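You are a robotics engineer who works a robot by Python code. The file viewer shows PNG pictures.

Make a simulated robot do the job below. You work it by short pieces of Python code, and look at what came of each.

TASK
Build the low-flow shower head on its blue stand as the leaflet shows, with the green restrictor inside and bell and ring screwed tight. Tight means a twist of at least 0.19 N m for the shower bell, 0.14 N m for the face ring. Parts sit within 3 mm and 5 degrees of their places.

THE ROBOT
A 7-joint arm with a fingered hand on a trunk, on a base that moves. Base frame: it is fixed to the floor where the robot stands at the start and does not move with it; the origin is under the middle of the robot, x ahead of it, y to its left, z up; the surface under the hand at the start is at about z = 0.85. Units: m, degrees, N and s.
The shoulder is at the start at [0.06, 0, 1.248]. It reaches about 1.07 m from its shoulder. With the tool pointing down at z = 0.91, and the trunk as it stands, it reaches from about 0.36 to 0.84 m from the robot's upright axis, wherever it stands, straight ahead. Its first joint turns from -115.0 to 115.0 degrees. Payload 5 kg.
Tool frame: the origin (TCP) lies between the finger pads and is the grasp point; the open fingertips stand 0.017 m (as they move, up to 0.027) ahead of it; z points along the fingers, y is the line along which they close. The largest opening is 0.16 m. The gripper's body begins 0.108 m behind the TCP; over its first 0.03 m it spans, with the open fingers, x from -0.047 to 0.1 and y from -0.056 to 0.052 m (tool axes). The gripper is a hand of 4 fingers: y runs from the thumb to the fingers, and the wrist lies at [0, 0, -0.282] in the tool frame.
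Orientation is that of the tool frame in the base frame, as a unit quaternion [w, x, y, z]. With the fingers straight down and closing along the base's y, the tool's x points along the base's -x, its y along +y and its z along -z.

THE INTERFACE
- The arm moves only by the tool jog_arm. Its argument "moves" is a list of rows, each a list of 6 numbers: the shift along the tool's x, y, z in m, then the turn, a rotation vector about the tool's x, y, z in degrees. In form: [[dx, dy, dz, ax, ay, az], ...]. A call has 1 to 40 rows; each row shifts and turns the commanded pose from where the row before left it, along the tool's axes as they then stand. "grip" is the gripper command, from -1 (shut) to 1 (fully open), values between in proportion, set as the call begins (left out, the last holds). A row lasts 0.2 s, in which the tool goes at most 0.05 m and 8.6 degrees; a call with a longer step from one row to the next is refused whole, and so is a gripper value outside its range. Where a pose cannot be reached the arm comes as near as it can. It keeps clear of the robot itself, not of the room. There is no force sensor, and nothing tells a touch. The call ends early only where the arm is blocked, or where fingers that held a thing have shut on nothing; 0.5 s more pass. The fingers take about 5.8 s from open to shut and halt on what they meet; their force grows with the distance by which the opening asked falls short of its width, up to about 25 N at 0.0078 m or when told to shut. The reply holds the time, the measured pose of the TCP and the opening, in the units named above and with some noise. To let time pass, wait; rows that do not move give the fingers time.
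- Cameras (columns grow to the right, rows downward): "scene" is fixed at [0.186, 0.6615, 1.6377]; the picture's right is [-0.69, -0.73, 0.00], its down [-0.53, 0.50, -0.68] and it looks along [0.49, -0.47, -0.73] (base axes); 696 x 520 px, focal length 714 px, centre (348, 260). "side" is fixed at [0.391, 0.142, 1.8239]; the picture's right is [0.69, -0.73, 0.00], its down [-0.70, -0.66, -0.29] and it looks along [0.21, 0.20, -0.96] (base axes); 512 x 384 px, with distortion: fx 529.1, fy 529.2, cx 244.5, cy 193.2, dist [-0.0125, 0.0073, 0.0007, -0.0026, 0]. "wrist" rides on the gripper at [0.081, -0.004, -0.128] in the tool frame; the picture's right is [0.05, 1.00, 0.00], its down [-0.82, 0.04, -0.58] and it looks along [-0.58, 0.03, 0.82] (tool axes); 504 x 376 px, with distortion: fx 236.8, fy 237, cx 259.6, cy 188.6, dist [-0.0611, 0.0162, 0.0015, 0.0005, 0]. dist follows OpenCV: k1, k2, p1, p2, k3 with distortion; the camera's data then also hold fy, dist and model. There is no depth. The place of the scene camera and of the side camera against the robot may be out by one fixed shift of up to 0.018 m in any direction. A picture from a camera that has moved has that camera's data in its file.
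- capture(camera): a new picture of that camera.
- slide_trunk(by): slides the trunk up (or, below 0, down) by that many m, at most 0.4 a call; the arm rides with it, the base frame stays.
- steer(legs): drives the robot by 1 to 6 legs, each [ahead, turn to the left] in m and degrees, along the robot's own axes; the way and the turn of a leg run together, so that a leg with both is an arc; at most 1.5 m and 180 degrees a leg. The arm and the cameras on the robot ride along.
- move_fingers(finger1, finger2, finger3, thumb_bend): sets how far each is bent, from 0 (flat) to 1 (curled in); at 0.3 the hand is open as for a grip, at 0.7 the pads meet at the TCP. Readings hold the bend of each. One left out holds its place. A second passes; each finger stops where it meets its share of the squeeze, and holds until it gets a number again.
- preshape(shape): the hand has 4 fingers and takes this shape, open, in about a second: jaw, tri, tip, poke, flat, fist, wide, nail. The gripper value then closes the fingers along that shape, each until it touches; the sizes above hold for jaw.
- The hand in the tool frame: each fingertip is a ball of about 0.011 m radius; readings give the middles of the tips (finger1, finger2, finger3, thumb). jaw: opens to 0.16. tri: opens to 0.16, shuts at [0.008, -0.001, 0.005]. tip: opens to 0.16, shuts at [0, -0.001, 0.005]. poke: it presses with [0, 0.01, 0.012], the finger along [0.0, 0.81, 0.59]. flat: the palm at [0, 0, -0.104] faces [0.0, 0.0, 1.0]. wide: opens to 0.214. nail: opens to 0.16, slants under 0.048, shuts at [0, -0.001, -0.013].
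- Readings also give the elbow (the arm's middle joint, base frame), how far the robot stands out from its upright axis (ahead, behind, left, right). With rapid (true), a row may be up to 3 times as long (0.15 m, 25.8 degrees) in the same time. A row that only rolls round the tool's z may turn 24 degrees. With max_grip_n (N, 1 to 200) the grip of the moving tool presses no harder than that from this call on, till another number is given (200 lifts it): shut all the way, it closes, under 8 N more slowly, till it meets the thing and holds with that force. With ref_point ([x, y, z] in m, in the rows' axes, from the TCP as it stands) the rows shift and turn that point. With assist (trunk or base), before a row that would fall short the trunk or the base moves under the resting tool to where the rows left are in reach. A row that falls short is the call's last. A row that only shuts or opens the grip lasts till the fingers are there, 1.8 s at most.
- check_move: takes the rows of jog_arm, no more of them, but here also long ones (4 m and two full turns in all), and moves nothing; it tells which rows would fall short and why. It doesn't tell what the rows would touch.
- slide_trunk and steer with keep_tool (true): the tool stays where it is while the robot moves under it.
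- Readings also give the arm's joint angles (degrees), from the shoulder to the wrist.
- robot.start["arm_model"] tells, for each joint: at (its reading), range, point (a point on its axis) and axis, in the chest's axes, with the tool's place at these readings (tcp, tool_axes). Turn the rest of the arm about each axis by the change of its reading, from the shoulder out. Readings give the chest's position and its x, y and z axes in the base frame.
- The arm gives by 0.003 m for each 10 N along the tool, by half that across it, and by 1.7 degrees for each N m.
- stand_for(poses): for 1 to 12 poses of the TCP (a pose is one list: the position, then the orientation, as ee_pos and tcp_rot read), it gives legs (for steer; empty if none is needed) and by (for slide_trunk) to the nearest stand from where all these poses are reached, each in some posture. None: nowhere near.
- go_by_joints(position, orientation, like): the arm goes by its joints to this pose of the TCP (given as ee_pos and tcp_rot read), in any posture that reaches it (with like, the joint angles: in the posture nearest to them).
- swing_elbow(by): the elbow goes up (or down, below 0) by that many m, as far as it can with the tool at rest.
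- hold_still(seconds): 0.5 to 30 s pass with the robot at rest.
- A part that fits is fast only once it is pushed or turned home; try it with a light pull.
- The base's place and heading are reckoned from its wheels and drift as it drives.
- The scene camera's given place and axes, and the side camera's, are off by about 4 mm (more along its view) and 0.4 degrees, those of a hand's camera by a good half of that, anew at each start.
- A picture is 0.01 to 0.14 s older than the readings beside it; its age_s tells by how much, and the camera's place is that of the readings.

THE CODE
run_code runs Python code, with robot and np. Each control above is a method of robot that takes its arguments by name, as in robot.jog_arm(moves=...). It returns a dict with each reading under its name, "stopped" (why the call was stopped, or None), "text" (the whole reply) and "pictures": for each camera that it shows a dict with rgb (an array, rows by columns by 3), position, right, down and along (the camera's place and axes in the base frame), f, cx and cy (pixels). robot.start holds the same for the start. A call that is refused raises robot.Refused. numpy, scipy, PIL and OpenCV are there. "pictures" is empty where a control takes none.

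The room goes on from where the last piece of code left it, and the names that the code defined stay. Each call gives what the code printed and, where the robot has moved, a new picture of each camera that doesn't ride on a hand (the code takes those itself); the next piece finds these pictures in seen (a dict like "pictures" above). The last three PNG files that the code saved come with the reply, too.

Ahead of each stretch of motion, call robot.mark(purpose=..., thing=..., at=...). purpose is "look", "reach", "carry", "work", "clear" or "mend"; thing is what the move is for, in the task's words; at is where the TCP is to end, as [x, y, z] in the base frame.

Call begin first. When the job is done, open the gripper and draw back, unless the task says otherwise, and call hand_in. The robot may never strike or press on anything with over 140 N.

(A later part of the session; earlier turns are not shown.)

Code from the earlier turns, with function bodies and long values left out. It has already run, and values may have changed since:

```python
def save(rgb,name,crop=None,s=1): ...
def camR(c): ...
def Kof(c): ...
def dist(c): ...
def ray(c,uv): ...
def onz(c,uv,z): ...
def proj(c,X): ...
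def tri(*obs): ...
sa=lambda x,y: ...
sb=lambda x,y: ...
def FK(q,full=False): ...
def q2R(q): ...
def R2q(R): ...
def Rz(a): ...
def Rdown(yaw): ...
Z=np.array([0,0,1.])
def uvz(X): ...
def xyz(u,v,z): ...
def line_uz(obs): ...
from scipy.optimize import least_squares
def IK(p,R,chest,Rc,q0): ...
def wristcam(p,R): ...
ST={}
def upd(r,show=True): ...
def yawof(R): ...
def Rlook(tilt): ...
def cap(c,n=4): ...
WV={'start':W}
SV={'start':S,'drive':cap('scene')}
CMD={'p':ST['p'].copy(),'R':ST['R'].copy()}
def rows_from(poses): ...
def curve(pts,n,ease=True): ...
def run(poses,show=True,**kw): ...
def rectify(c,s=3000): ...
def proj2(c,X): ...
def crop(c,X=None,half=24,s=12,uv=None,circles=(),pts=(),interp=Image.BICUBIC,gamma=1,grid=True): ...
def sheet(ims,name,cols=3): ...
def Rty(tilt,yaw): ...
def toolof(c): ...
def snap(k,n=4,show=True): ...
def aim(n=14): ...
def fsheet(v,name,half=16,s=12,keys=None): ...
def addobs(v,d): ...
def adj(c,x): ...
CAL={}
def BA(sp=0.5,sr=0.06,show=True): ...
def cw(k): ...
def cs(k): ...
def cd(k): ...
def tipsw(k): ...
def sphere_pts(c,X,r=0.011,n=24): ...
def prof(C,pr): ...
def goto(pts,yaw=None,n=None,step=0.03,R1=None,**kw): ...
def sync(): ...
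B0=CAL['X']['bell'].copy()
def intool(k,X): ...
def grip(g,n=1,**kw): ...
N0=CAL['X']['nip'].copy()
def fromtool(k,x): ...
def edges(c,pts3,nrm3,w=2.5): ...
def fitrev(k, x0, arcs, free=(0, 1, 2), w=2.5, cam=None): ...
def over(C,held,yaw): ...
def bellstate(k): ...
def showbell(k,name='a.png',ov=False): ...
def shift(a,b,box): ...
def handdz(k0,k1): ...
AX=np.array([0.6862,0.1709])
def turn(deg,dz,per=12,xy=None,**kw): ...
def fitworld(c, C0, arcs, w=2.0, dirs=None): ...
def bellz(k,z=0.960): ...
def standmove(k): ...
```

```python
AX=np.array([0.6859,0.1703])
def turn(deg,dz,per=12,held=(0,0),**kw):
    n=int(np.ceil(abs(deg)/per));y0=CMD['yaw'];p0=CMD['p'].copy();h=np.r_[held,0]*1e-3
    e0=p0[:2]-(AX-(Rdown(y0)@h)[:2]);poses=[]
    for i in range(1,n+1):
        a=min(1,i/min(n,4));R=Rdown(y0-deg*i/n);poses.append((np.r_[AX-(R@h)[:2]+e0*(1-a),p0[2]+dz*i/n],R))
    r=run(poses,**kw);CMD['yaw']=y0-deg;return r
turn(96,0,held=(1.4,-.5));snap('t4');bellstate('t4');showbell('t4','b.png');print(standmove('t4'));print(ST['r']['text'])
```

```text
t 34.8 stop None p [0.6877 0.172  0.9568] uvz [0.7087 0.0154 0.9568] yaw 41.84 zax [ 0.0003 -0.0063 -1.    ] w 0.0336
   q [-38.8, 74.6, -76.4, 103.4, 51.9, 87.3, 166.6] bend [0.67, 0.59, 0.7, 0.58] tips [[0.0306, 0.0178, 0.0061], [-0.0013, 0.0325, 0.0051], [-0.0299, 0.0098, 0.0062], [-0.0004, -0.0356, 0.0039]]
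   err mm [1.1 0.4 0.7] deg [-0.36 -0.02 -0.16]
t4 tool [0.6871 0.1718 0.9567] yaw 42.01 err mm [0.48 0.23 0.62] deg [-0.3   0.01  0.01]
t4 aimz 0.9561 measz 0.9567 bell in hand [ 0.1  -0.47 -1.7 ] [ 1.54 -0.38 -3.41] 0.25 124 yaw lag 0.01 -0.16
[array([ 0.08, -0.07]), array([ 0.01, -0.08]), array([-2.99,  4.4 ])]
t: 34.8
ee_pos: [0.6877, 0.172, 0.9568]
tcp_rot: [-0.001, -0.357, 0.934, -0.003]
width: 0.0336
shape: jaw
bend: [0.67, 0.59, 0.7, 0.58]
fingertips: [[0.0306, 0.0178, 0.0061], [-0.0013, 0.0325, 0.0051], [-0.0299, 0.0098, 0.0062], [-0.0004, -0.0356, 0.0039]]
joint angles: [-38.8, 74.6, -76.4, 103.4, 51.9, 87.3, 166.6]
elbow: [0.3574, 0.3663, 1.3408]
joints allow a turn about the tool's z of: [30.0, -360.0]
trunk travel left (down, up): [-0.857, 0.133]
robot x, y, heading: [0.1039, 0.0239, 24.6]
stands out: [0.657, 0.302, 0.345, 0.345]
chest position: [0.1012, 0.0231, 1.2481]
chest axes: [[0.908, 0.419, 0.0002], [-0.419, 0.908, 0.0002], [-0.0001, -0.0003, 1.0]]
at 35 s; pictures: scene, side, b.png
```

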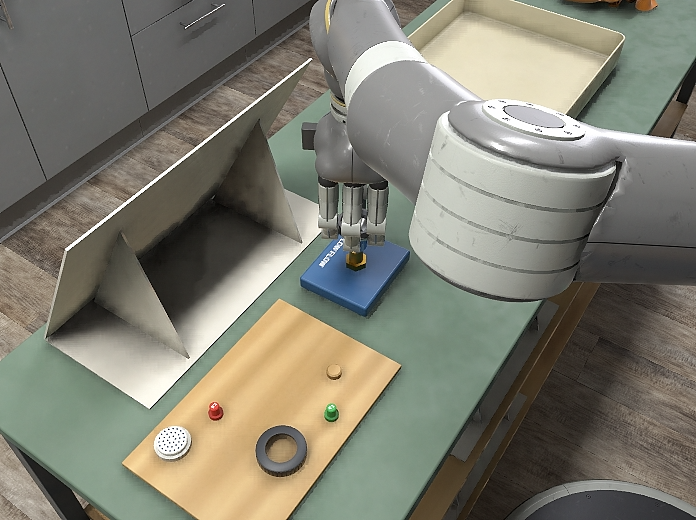

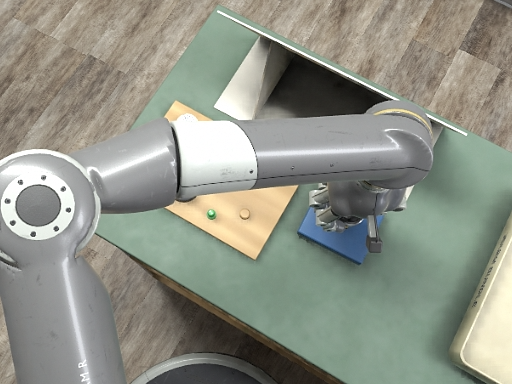

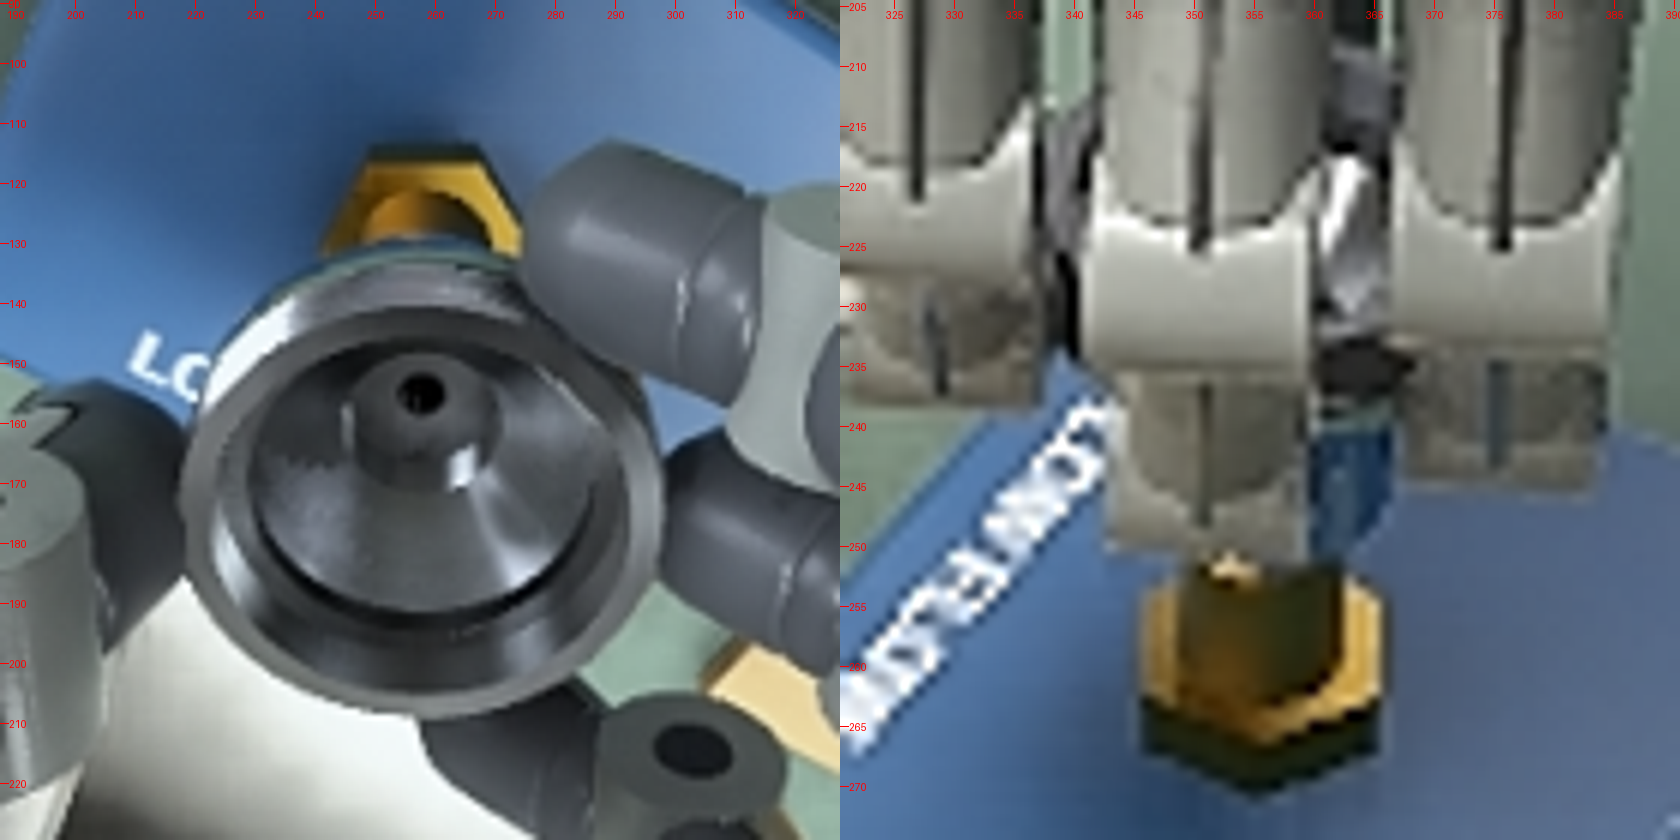

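```python
grip(-0.1)
if min(t[1] for t in ST['r']['fingertips'][:3])<0.036: grip(-0.1)
turn(-396,0.0032,per=22,held=(0.5,-.8));snap('u0');bellstate('u0');showbell('u0','b.png');print(standmove('u0'))
```

```text
t 36.2 stop None p [0.6875 0.1725 0.957 ] uvz [0.7086 0.0159 0.957 ] yaw 42.2 zax [-0.0011 -0.0026 -1.    ] w 0.0721
   q [-38.8, 74.5, -76.3, 103.4, 51.8, 87.2, 166.3] bend [0.52, 0.52, 0.52, 0.52] tips [[0.0298, 0.0453, 0.0071], [-0.0002, 0.0474, 0.0064], [-0.0298, 0.0461, 0.0059], [0.0004, -0.0492, 0.0045]]
   err mm [0.9 0.9 0.9] deg [-0.15  0.07  0.2 ]
t 40.3 stop None p [0.6852 0.1709 0.9595] uvz [0.706  0.0148 0.9595] yaw 77.98 zax [-0.0028  0.0003 -1.    ] w 0.0717
   q [22.6, 39.1, 13.9, 103.6, -25.5, 45.5, -156.2] bend [0.52, 0.52, 0.52, 0.52] tips [[0.0298, 0.0453, 0.0071], [-0.0002, 0.0474, 0.0064], [-0.0291, 0.0475, 0.0061], [0.0004, -0.0492, 0.0045]]
   err mm [-0.  -0.1  0.2] deg [ 0.02  0.16 -0.02]
u0 tool [0.6855 0.1722 0.961 ] yaw 78.14 err mm [0.3  1.23 1.7 ] deg [0.06 0.05 0.14]
u0 aimz 0.9593 measz 0.9602 bell in hand [ 0.1  -0.31 -0.66] [ 0.12 -0.3  -0.7 ] 0.2 136 yaw lag 0.14 -0.02
[array([0.32, 0.16]), array([-0.01, -0.04]), array([0.01, 0.06])]
at 40 s; pictures: scene, side, b.png
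```

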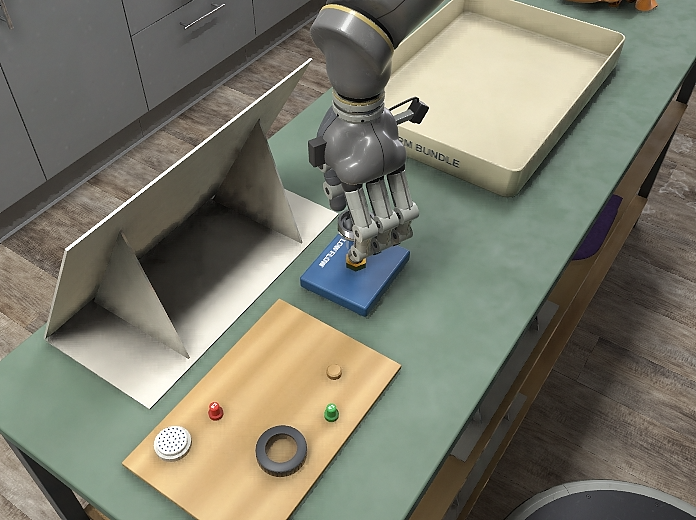

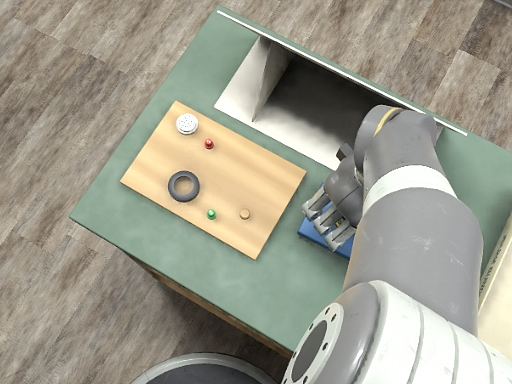

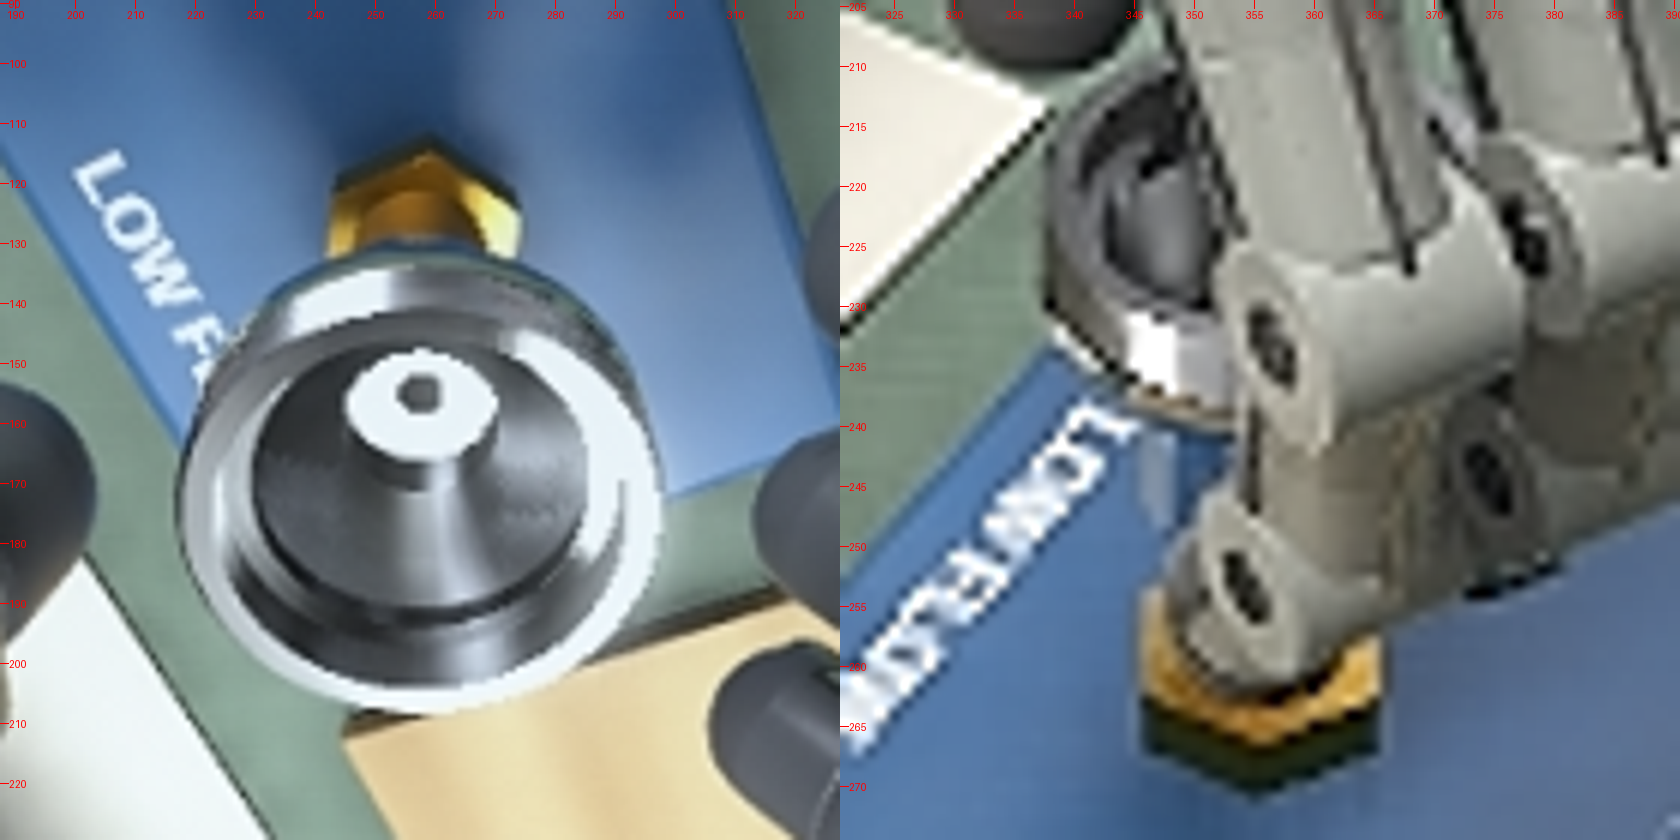

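```python
def lag(): return ((yawof(ST['Rc'])+0-yawof(CMD['R'])+180)%360-180+(yawof(ST['R'])-yawof(CMD['R'])+180)%360-180)/2
grip(-1,max_grip_n=12)
for i,dg in enumerate([108,96,96,96]):
    turn(dg,-dg/360*.0018,held=(0.7,-.6));k='u%d'%(i+1);snap(k);bellstate(k);print(standmove(k))
    if i in(0,2): print(bellz(k,.9598))
    if lag()>0.35 or ST['r']['stopped']: break
showbell(k,'b.png')
```

```text
t 43.4 stop None p [0.6854 0.1708 0.9591] uvz [0.7062 0.0147 0.9591] yaw 77.82 zax [-0.0041  0.0019 -1.    ] w 0.0366
   q [22.5, 39.1, 13.7, 103.6, -25.4, 45.5, -155.9] bend [0.67, 0.59, 0.69, 0.58] tips [[0.0304, 0.0168, 0.0061], [-0.0002, 0.0322, 0.0057], [-0.0301, 0.0137, 0.0054], [-0.0008, -0.0368, 0.0036]]
   err mm [ 0.2 -0.2 -0.2] deg [ 0.11  0.23 -0.18]
t 45.6 stop None p [0.6882 0.1711 0.9584] uvz [0.709  0.0144 0.9584] yaw -30.27 zax [ 0.001   0.0039 -1.    ] w 0.0368
   q [2.6, 39.1, -11.6, 103.5, 0.4, 44.6, -67.7] bend [0.67, 0.59, 0.69, 0.57] tips [[0.0294, 0.0168, 0.0053], [-0.0002, 0.0322, 0.0057], [-0.0299, 0.0125, 0.0052], [-0.0008, -0.0368, 0.0036]]
   err mm [ 1.4  0.6 -0.3] deg [ 0.22 -0.06 -0.27]
u1 tool [0.6879 0.1713 0.9577] yaw -30.24 err mm [ 1.06  0.8  -1.03] deg [ 0.2  -0.1  -0.24]
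u1 aimz 0.9587 measz 0.9580 bell in hand [ 0.1  -0.72 -0.99] [ 0.53 -0.66 -1.54] 0.1 126 yaw lag -0.24 -0.27
[array([0.28, 0.07]), array([-0.04, -0.11]), array([-0.13,  0.38])]
(array([0.6861, 0.1705, 0.9597]), 0.1, 90)
t 47.7 stop None p [0.6863 0.1681 0.9573] uvz [0.7065 0.0119 0.9573] yaw -126.25 zax [ 0.0027 -0.0009 -1.    ] w 0.0365
   q [-16.7, 44.9, -37.0, 104.0, 24.1, 51.2, 7.1] bend [0.67, 0.59, 0.69, 0.57] tips [[0.0301, 0.0152, 0.0051], [-0.0002, 0.0322, 0.0057], [-0.0303, 0.0126, 0.0054], [0.0001, -0.0371, 0.0021]]
   err mm [ 0.3 -1.3 -0.9] deg [-0.05 -0.15 -0.25]
u2 tool [0.6856 0.1672 0.9586] yaw -126.17 err mm [-0.37 -2.22  0.39] deg [-0.05 -0.15 -0.17]
u2 aimz 0.9582 measz 0.9580 bell in hand [ 0.1  -0.2  -1.32] [ 0.12 -0.19 -1.35] 0.11 130 yaw lag -0.17 -0.25
[array([0.29, 0.08]), array([ 0.03, -0.04]), array([-0.07, -0.08])]
t 49.7 stop None p [0.6849 0.1707 0.9568] uvz [0.7057 0.0147 0.9568] yaw 137.55 zax [-0.004  -0.0049 -1.    ] w 0.0363
   q [-31.4, 57.8, -59.3, 103.7, 41.7, 66.8, 84.8] bend [0.67, 0.58, 0.69, 0.58] tips [[0.0306, 0.0175, 0.0047], [0.0011, 0.0341, 0.0069], [-0.0297, 0.0133, 0.0057], [0.0, -0.0365, 0.0037]]
   err mm [-0.1  0.4 -1. ] deg [-0.28  0.23 -0.45]
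u3 tool [0.6839 0.1708 0.958 ] yaw 137.56 err mm [-1.07  0.5   0.26] deg [-0.25  0.05 -0.44]
u3 aimz 0.9578 measz 0.9574 bell in hand [ 0.1   0.4  -0.56] [ 0.86  0.48 -1.52] 0.2 119 yaw lag -0.44 -0.45
[array([ 0.04, -0.05]), array([-0.08, -0.07]), array([ 0.05, -0.18])]
(array([0.6861, 0.1705, 0.9588]), 0.1, 88)
t 51.7 stop None p [0.6864 0.1705 0.9569] uvz [0.7071 0.0142 0.9569] yaw 41.84 zax [ 0.  0. -1.] w 0.0361
   q [-38.7, 74.4, -76.4, 103.6, 51.9, 87.4, 166.2] bend [0.67, 0.59, 0.69, 0.58] tips [[0.0306, 0.0175, 0.0047], [0.0005, 0.0331, 0.0053], [-0.0311, 0.0129, 0.006], [0.0, -0.0374, 0.0044]]
   err mm [ 0.4 -0.7 -0.4] deg [ 0.    0.   -0.16]
u4 tool [0.6854 0.1717 0.9559] yaw 41.90 err mm [-0.58  0.45 -1.43] deg [-0.06 -0.01 -0.1 ]
u4 aimz 0.9573 measz 0.9564 bell in hand [ 0.1  -0.26 -0.71] [ 0.54 -0.22 -1.26] 0.18 130 yaw lag -0.10 -0.16
[array([ 0.1 , -0.05]), array([-0.01, -0.1 ]), array([-1.66,  2.55])]
at 52 s; pictures: scene, side, b.png
```

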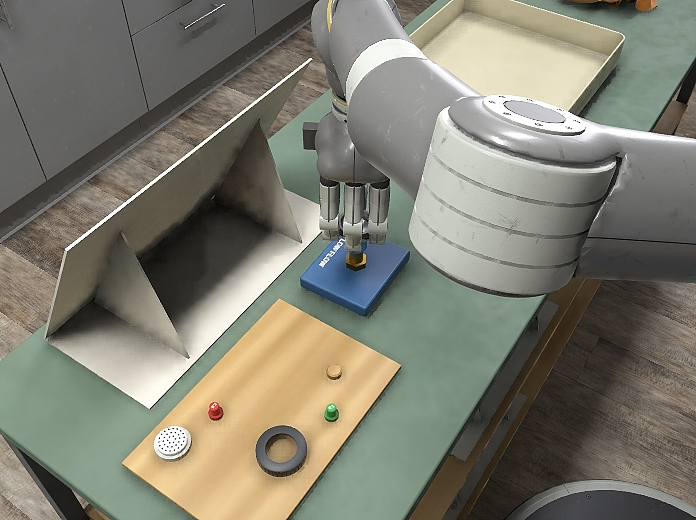

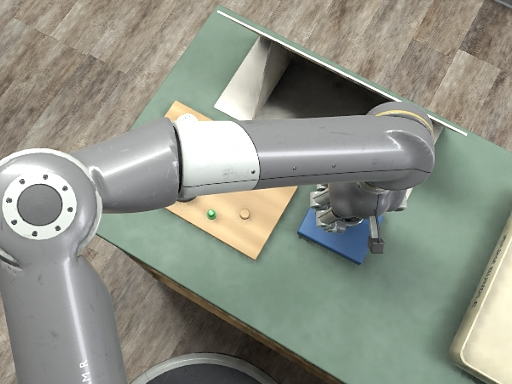

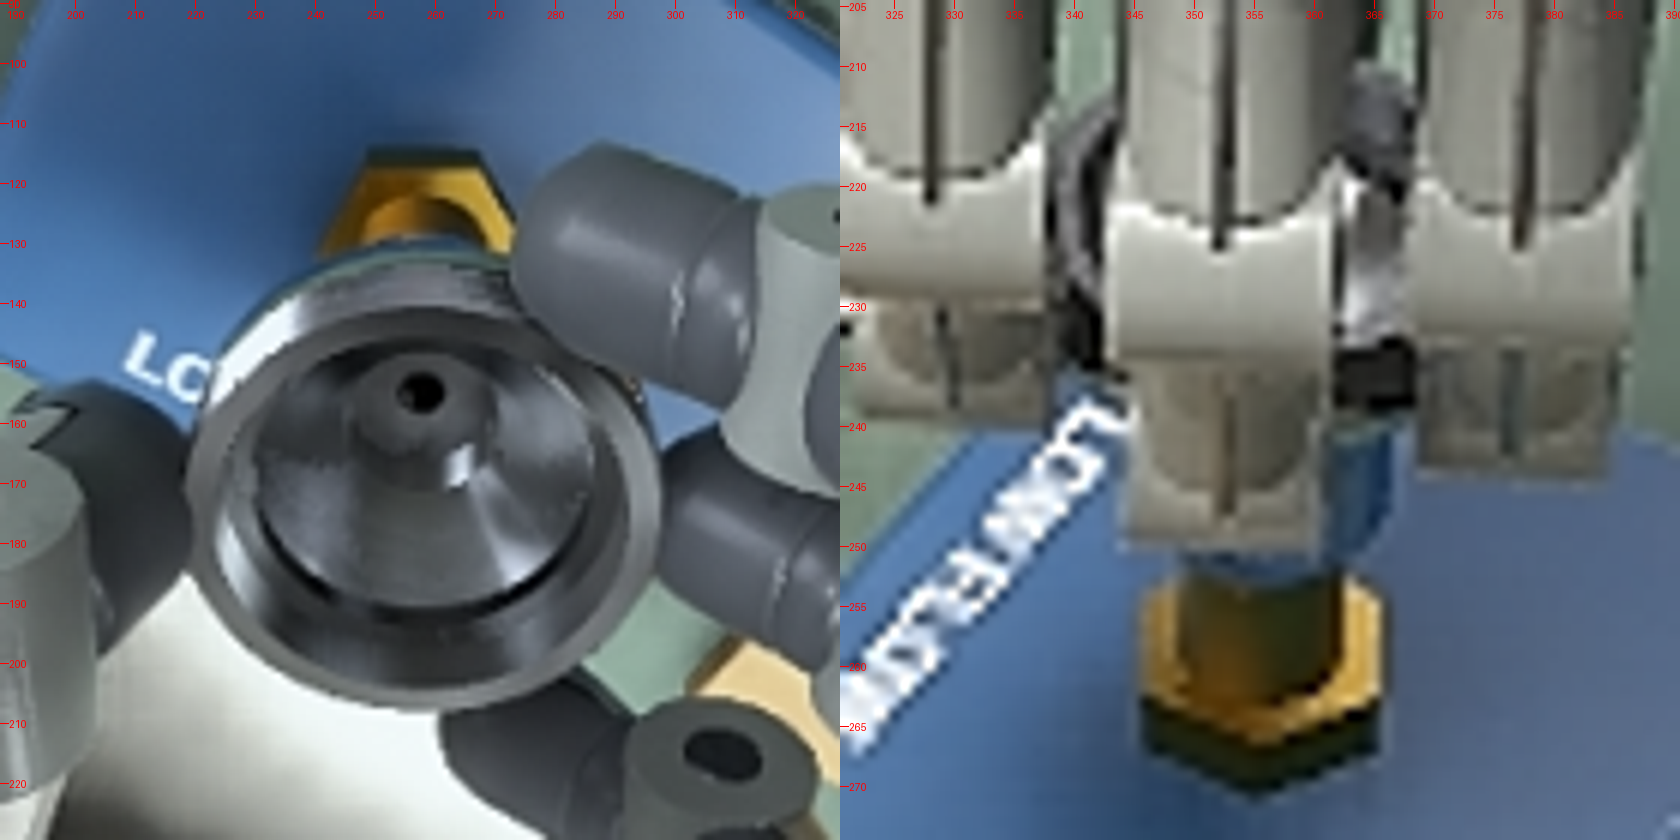

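```python
grip(-0.1,show=False)
turn(-396,0.0,per=22,held=(0.5,-.8));snap('v0');bellstate('v0')
grip(-1,max_grip_n=12,show=False)
for i,dg in enumerate([108,96,96,96]):
    turn(dg,-dg/360*.0016,held=(0.7,-.6));k='v%d'%(i+1);snap(k);bellstate(k);print(standmove(k))
    if i in(0,2):
        bz=bellz(k,.9575);print(bz)
        if bz[0][2]>[.9583,0,.9573][i]: break
    if lag()>0.15 or ST['r']['stopped']: break
showbell(k,'b.png')
```

```text
t 57.1 stop None p [0.6859 0.1719 0.9564] uvz [0.7069 0.0157 0.9564] yaw 78.39 zax [ 0.0041 -0.0018 -1.    ] w 0.0726
   q [22.6, 39.5, 14.2, 103.7, -26.5, 44.8, -155.1] bend [0.52, 0.52, 0.52, 0.52] tips [[0.0298, 0.0462, 0.0062], [0.0, 0.0469, 0.0069], [-0.0301, 0.0462, 0.0058], [0.0, -0.0494, 0.0041]]
   err mm [ 0.7  0.9 -0.9] deg [-0.11 -0.23  0.39]
v0 tool [0.6874 0.1726 0.9566] yaw 78.43 err mm [ 2.13  1.68 -0.7 ] deg [-0.17 -0.14  0.43]
v0 aimz 0.9573 measz 0.9565 bell in hand [0.1  0.04 0.38] [ 1.86  0.15 -1.74] 0.12 125 yaw lag 0.43 0.39
t 62.6 stop None p [0.6883 0.1701 0.9563] uvz [0.7089 0.0134 0.9563] yaw -30.38 zax [ 0.0082 -0.0002 -1.    ] w 0.0346
   q [2.1, 39.3, -12.3, 103.5, 0.9, 44.4, -68.0] bend [0.66, 0.59, 0.7, 0.58] tips [[0.0306, 0.0178, 0.0061], [0.0002, 0.033, 0.0064], [-0.0299, 0.0092, 0.0059], [-0.0002, -0.0367, 0.0044]]
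   err mm [ 1.5 -0.4 -0.5] deg [-0.01 -0.47 -0.38]
v1 tool [0.6885 0.1707 0.9553] yaw -30.25 err mm [ 1.73  0.27 -1.53] deg [ 0.02 -0.23 -0.25]
v1 aimz 0.9568 measz 0.9558 bell in hand [ 0.1  -0.66  0.32] [ 1.58 -0.51 -1.48] 0.2 119 yaw lag -0.25 -0.38
[array([0.3 , 0.09]), array([-0.03, -0.1 ]), array([-0.06,  0.37])]
(array([0.6861, 0.1705, 0.9578]), 0.09, 91)
t 64.6 stop None p [0.6849 0.1668 0.9562] uvz [0.7048 0.0109 0.9562] yaw -126.25 zax [-0.0009 -0.0027 -1.    ] w 0.034
   q [-16.1, 44.9, -36.3, 103.9, 23.4, 50.9, 7.9] bend [0.66, 0.59, 0.7, 0.58] tips [[0.0298, 0.019, 0.0057], [0.0002, 0.033, 0.0064], [-0.0305, 0.0107, 0.0061], [-0.0002, -0.0358, 0.0042]]
   err mm [-1.1 -2.6 -0.2] deg [-0.15  0.05 -0.25]
v2 tool [0.6859 0.167  0.9557] yaw -126.16 err mm [-0.04 -2.38 -0.72] deg [-0.21  0.02 -0.16]
v2 aimz 0.9564 measz 0.9559 bell in hand [ 0.1  -0.44  0.14] [ 1.39 -0.36 -1.44] 0.22 124 yaw lag -0.16 -0.25
[array([0.32, 0.13]), array([ 0.04, -0.05]), array([-0.07, -0.05])]
t 66.6 stop None p [0.6835 0.1699 0.9552] uvz [0.7042 0.0142 0.9552] yaw 138.42 zax [ 0.003  -0.0033 -1.    ] w 0.0337
   q [-31.4, 57.5, -59.1, 104.1, 42.1, 66.0, 84.2] bend [0.66, 0.58, 0.7, 0.58] tips [[0.0306, 0.018, 0.0058], [-0.0001, 0.0338, 0.0076], [-0.0305, 0.0107, 0.0061], [-0.0002, -0.0358, 0.0042]]
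   err mm [-1.5 -0.4 -0.8] deg [-0.19 -0.17  0.42]
v3 tool [0.6833 0.1695 0.9557] yaw 138.31 err mm [-1.68 -0.83 -0.3 ] deg [-0.26 -0.2   0.31]
v3 aimz 0.9560 measz 0.9554 bell in hand [ 0.1   0.13 -0.22] [ 1.71  0.22 -2.13] 0.27 118 yaw lag 0.31 0.42
[array([ 0.05, -0.05]), array([-0.1 , -0.09]), array([-0.02, -0.18])]
(array([0.6861, 0.1705, 0.9568]), 0.1, 91)
at 67 s; pictures: scene, side, b.png
```

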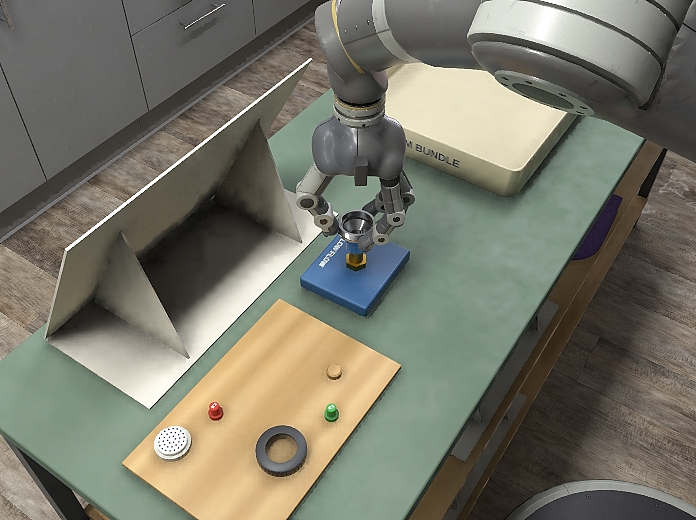

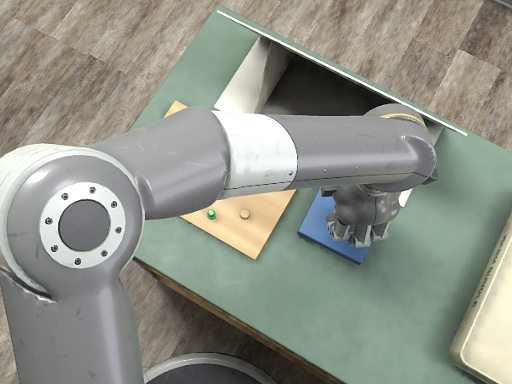

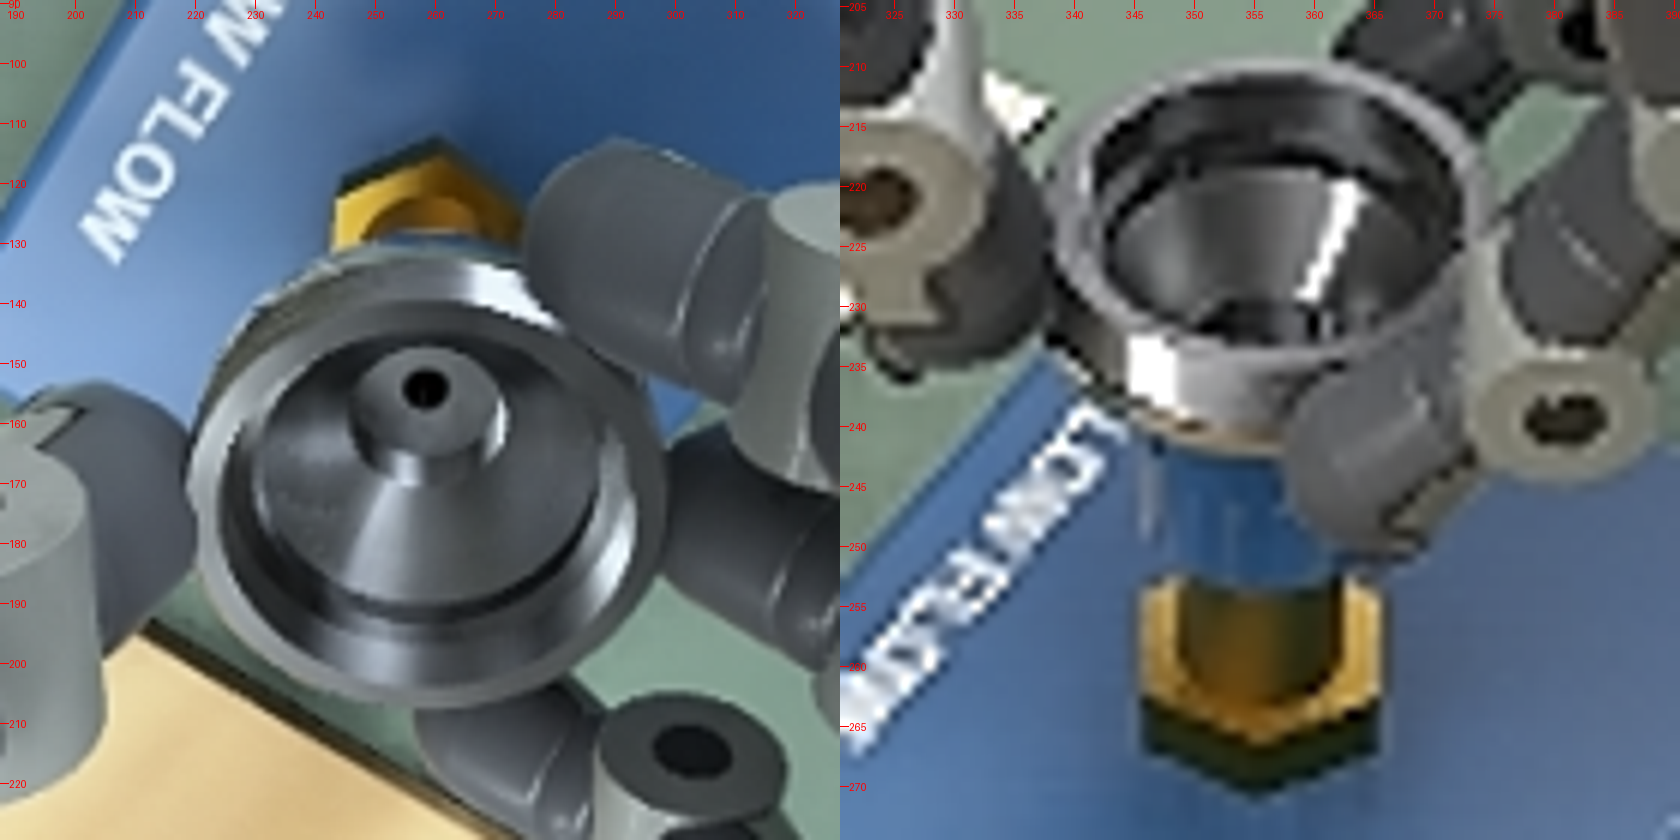

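```python
turn(12,0,per=4,held=(1.7,0.2));snap('v4');bellstate('v4');print(standmove('v4'),bellz('v4',.9568))
turn(12,0,per=4,held=(1.7,0.2));snap('v5');bellstate('v5');print(standmove('v5'),bellz('v5',.9568))
sheet([crop(cs(k),N0+Z*.015,half=25,s=11) for k in ['v3','v4','v5']]+[crop(cw(k),uv=(258,165),half=55,s=5) for k in ['v3','v4','v5']],'a.png')
```

```text
t 67.5 stop None p [0.6838 0.1704 0.9551] uvz [0.7046 0.0147 0.9551] yaw 126.41 zax [-0.0009 -0.0018 -1.    ] w 0.0337
   q [-32.6, 59.5, -61.4, 103.8, 43.3, 68.7, 94.3] bend [0.67, 0.58, 0.7, 0.58] tips [[0.03, 0.0168, 0.0061], [-0.0001, 0.0338, 0.0076], [-0.0305, 0.0107, 0.0061], [-0.0002, -0.0358, 0.0042]]
   err mm [-1.3 -1.4 -0.9] deg [-0.1   0.05  0.41]
v4 tool [0.6846 0.1703 0.9548] yaw 126.55 err mm [-0.45 -1.48 -1.17] deg [-0.27  0.09  0.55]
v4 aimz 0.9560 measz 0.9549 bell in hand [ 0.1   0.1  -0.19] [ 1.73  0.24 -2.17] 0.26 127 yaw lag 0.55 0.41
[array([ 0.08, -0.08]), array([-0.08, -0.09]), array([-0.07, -0.1 ])] (array([0.6862, 0.1706, 0.9568]), 0.11, 90)
t 68.4 stop None p [0.6848 0.1699 0.9551] uvz [0.7054 0.014  0.9551] yaw 114.75 zax [ 0.004  -0.0049 -1.    ] w 0.0343
   q [-34.0, 62.2, -64.2, 103.8, 45.7, 71.5, 103.5] bend [0.68, 0.58, 0.69, 0.58] tips [[0.0306, 0.0161, 0.0057], [-0.0002, 0.0344, 0.0059], [-0.0297, 0.0131, 0.0067], [-0.0002, -0.0358, 0.0042]]
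   err mm [-0.6 -2.  -0.9] deg [-0.28 -0.23  0.75]
v5 tool [0.6844 0.1705 0.9541] yaw 114.82 err mm [-1.02 -1.39 -1.89] deg [-0.25 -0.03  0.82]
v5 aimz 0.9560 measz 0.9546 bell in hand [ 0.1   0.36 -1.81] [ 0.78  0.43 -2.65] 0.2 132 yaw lag 0.82 0.75
[array([ 0.17, -0.01]), array([-0.06, -0.05]), array([-0.08, -0.1 ])] (array([0.6861, 0.1705, 0.9567]), 0.1, 86)
at 68 s; pictures: scene, side, a.png
```

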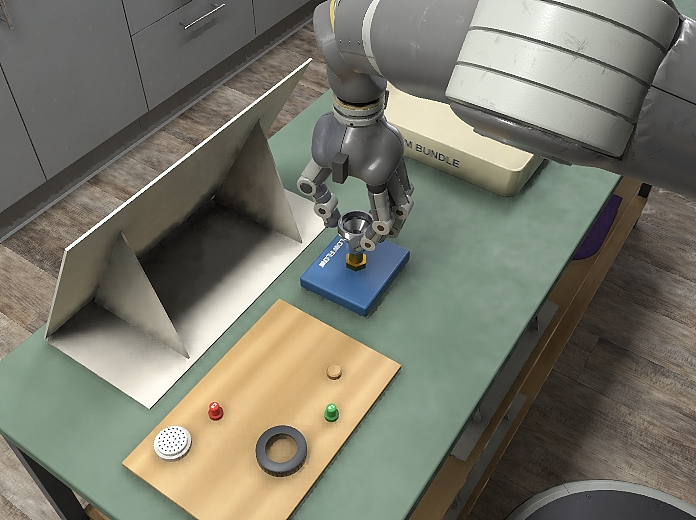

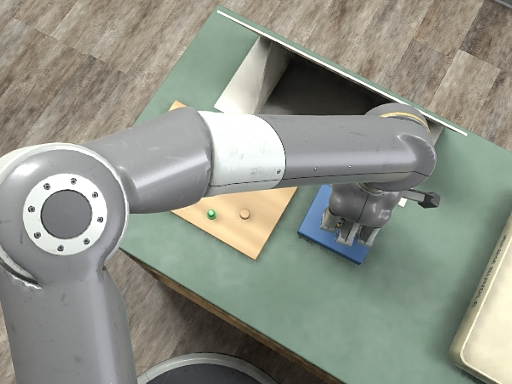

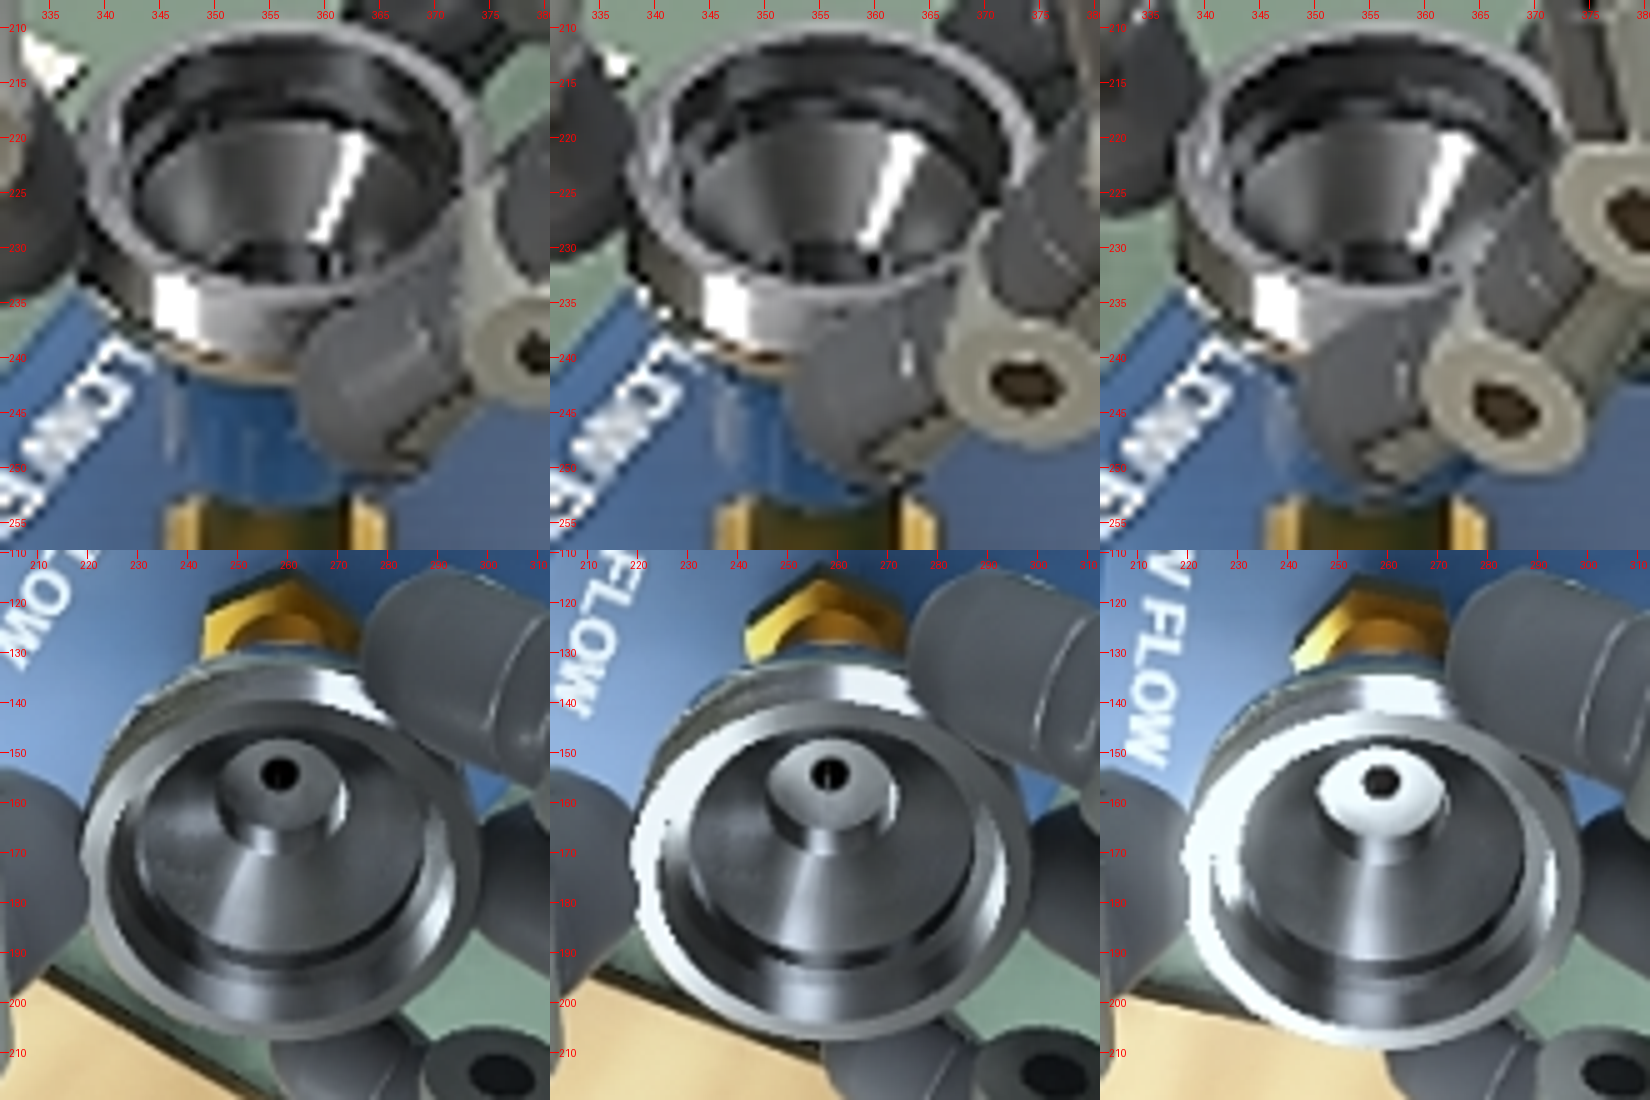

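```python
robot.mark(purpose='clear',thing='shower bell',at=[0.68,0.175,0.995])
upd(robot.preshape(shape='nail'));snap('rel');bellstate('rel');print(bellz('rel',.9568),standmove('rel'))
sync()
save(WV['rel']['rgb'],'a.png',None,2)
```

```text
t 69.3 stop None p [0.6847 0.1739 0.9544] uvz [0.7062 0.0179 0.9544] yaw 114.08 zax [ 0.0028  0.0006 -1.    ] w 0.1599
   q [-34.3, 62.3, -64.3, 103.9, 45.9, 71.6, 104.2] bend [0.05, 0.3, 0.06, 0.3] tips [[0.0294, 0.1212, -0.012], [0.0002, 0.0889, 0.0072], [-0.0303, 0.1198, -0.0105], [0.0002, -0.0898, 0.0057]]
rel tool [0.6841 0.1738 0.9545] yaw 114.04 err mm [-1.3   1.9  -1.48] deg [-0.13 -0.09  0.04]
rel aimz 0.9560 measz 0.9544 bell in hand [ 0.1  -1.59 -1.64] [-2.26 -1.98  1.42] 0.44 73 yaw lag 0.04 0.08
(array([0.6861, 0.1705, 0.9567]), 0.1, 91) [array([ 0.01, -0.06]), array([0.03, 0.01]), array([-1.  ,  1.95])]
aim diff [-0.29  0.89 -1.68] [-0.01 -0.   -0.03]
at 69 s; pictures: scene, side, a.png
```

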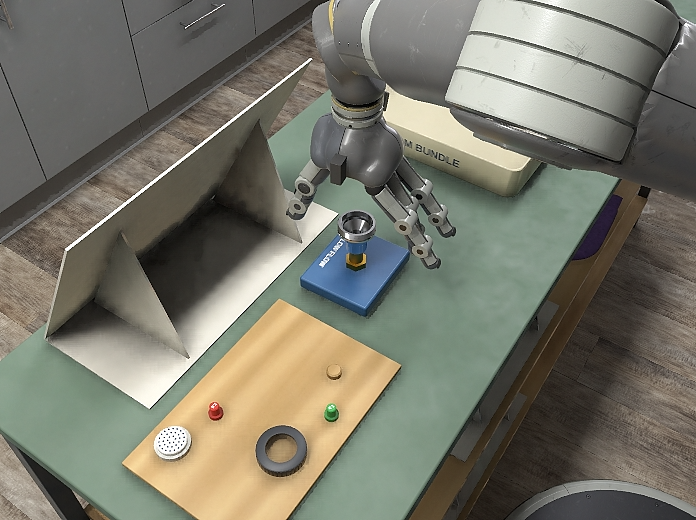

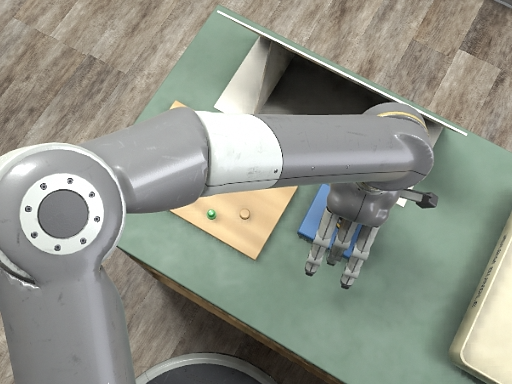

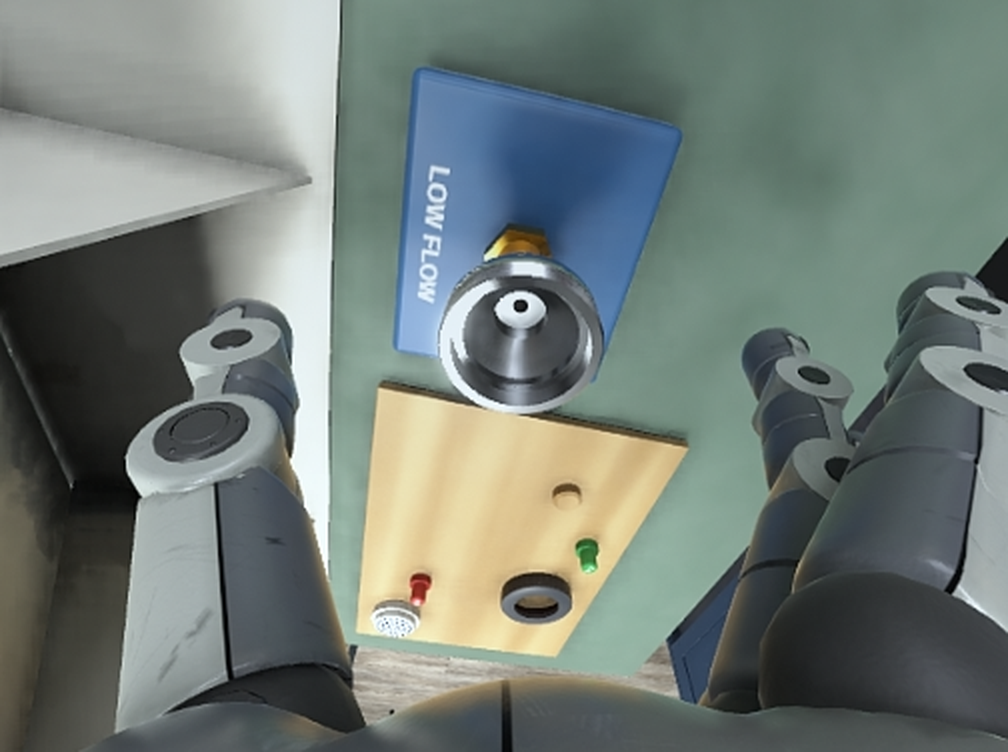

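```python
BELL=np.array([0.6860,0.1704,0.9567])
G0=CAL['X']['green'].copy()
HP=np.array([[.045,.135,-.012],[-.045,.135,-.012],[0,-.106,-.03],[.108,.015,-.13],[.108,-.015,-.13]])
def plan(pts,yaw,n,yp=1.0):
    ps=curve([CMD['p']]+[np.array(p,float) for p in pts],n);y0=CMD['yaw']
    return [(ps[i],Rdown(y0+(yaw-y0)*((i+1)/n)**yp)) for i in range(n)]
def maxu(poses): return np.array([uvz(p+HP@R.T)[:,0].max() for p,R in poses]).round(3)
poses=plan([[0.682,0.174,0.995],[0.63,0.22,1.01],[0.56,0.32,0.99],[G0[0],G0[1],0.925]],-25,28)
print(maxu(poses));print(robot.check_move(moves=rows_from(poses))['text'])
tp=np.array([[.03,.12,-.012],[-.03,.12,-.012],[0,.09,.007],[0,-.09,.007],[0,.06,.007],[0,-.06,.007]])
print([round(float(min(np.hypot(np.maximum(0,np.linalg.norm((t-BELL)[:2])-.026),max(0,t[2]-BELL[2])) for t in p+tp@R.T)),3) for p,R in poses])
if maxu(poses).max()<0.82:
    robot.mark(purpose='reach',thing='green restrictor',at=[G0[0],G0[1],0.876])
    run(poses,grip=-0.7);CMD['yaw']=-25;snap('r0')
    print(ST['r']['text'])
    PG=[(0,5),(-1,6),(-15,6),(-15,9),(-20.8,9)]
    T=fromtool('r0',[0,0,0])
    sheet([crop(cw('r0'),uv=(258,175),half=70,s=6,circles=prof(G0,PG),pts=[T]),crop(cs('r0'),T,half=42,s=10,circles=prof(G0,PG),pts=[T])],'a.png')
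```

```text
[0.806 0.801 0.793 0.789 0.797 0.802 0.801 0.797 0.788 0.778 0.771 0.764 0.754 0.753 0.758 0.762 0.764 0.764 0.761 0.756 0.749 0.747 0.748 0.746 0.742 0.736
 0.727 0.717]
every row is in reach
fingertips at the last pose, as now bent (base frame): [[0.557, 0.479, 0.937], [0.571, 0.438, 0.918], [0.611, 0.453, 0.936], [0.495, 0.275, 0.919]]
[0.034, 0.034, 0.036, 0.041, 0.045, 0.047, 0.047, 0.047, 0.047, 0.047, 0.047, 0.046, 0.045, 0.044, 0.048, 0.057, 0.061, 0.073, 0.09, 0.11, 0.13, 0.151, 0.172, 0.193, 0.212, 0.207, 0.202, 0.192]
t 75.3 stop None p [0.5329 0.3564 0.9247] uvz [0.5986 0.2295 0.9247] yaw -25.18 zax [-0.0004 -0.002  -1.    ] w 0.0237
   q [-24.6, 37.7, -11.7, 114.2, 5.5, 34.2, -46.1] bend [0.02, 0.7, 0.02, 0.54] tips [[0.0298, 0.1254, -0.015], [-0.0001, 0.0224, -0.0124], [-0.0291, 0.1245, -0.0151], [0.0, -0.0243, -0.0146]]
   err mm [ 0.2 -0.2 -0.3] deg [-0.11  0.02 -0.18]
r0 tool [0.5322 0.3553 0.9243] yaw -25.14 err mm [-0.44 -1.3  -0.7 ] deg [-0.15  0.06 -0.14]
t: 75.3
ee_pos: [0.5329, 0.3564, 0.9247]
tcp_rot: [0.0, 0.218, 0.976, -0.001]
width: 0.0237
shape: nail
bend: [0.02, 0.7, 0.02, 0.54]
fingertips: [[0.0298, 0.1254, -0.015], [-0.0001, 0.0224, -0.0124], [-0.0291, 0.1245, -0.0151], [0.0, -0.0243, -0.0146]]
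joint angles: [-24.6, 37.7, -11.7, 114.2, 5.5, 34.2, -46.1]
elbow: [0.3349, 0.245, 1.53]
joints allow a turn about the tool's z of: [280.0, -170.0]
trunk travel left (down, up): [-0.857, 0.133]
robot x, y, heading: [0.1039, 0.0239, 24.6]
stands out: [0.665, 0.302, 0.345, 0.345]
chest position: [0.1016, 0.0219, 1.2459]
chest axes: [[0.908, 0.419, -0.0001], [-0.419, 0.908, 0.0], [0.0001, 0.0001, 1.0]]
at 75 s; pictures: scene, side, a.png
```

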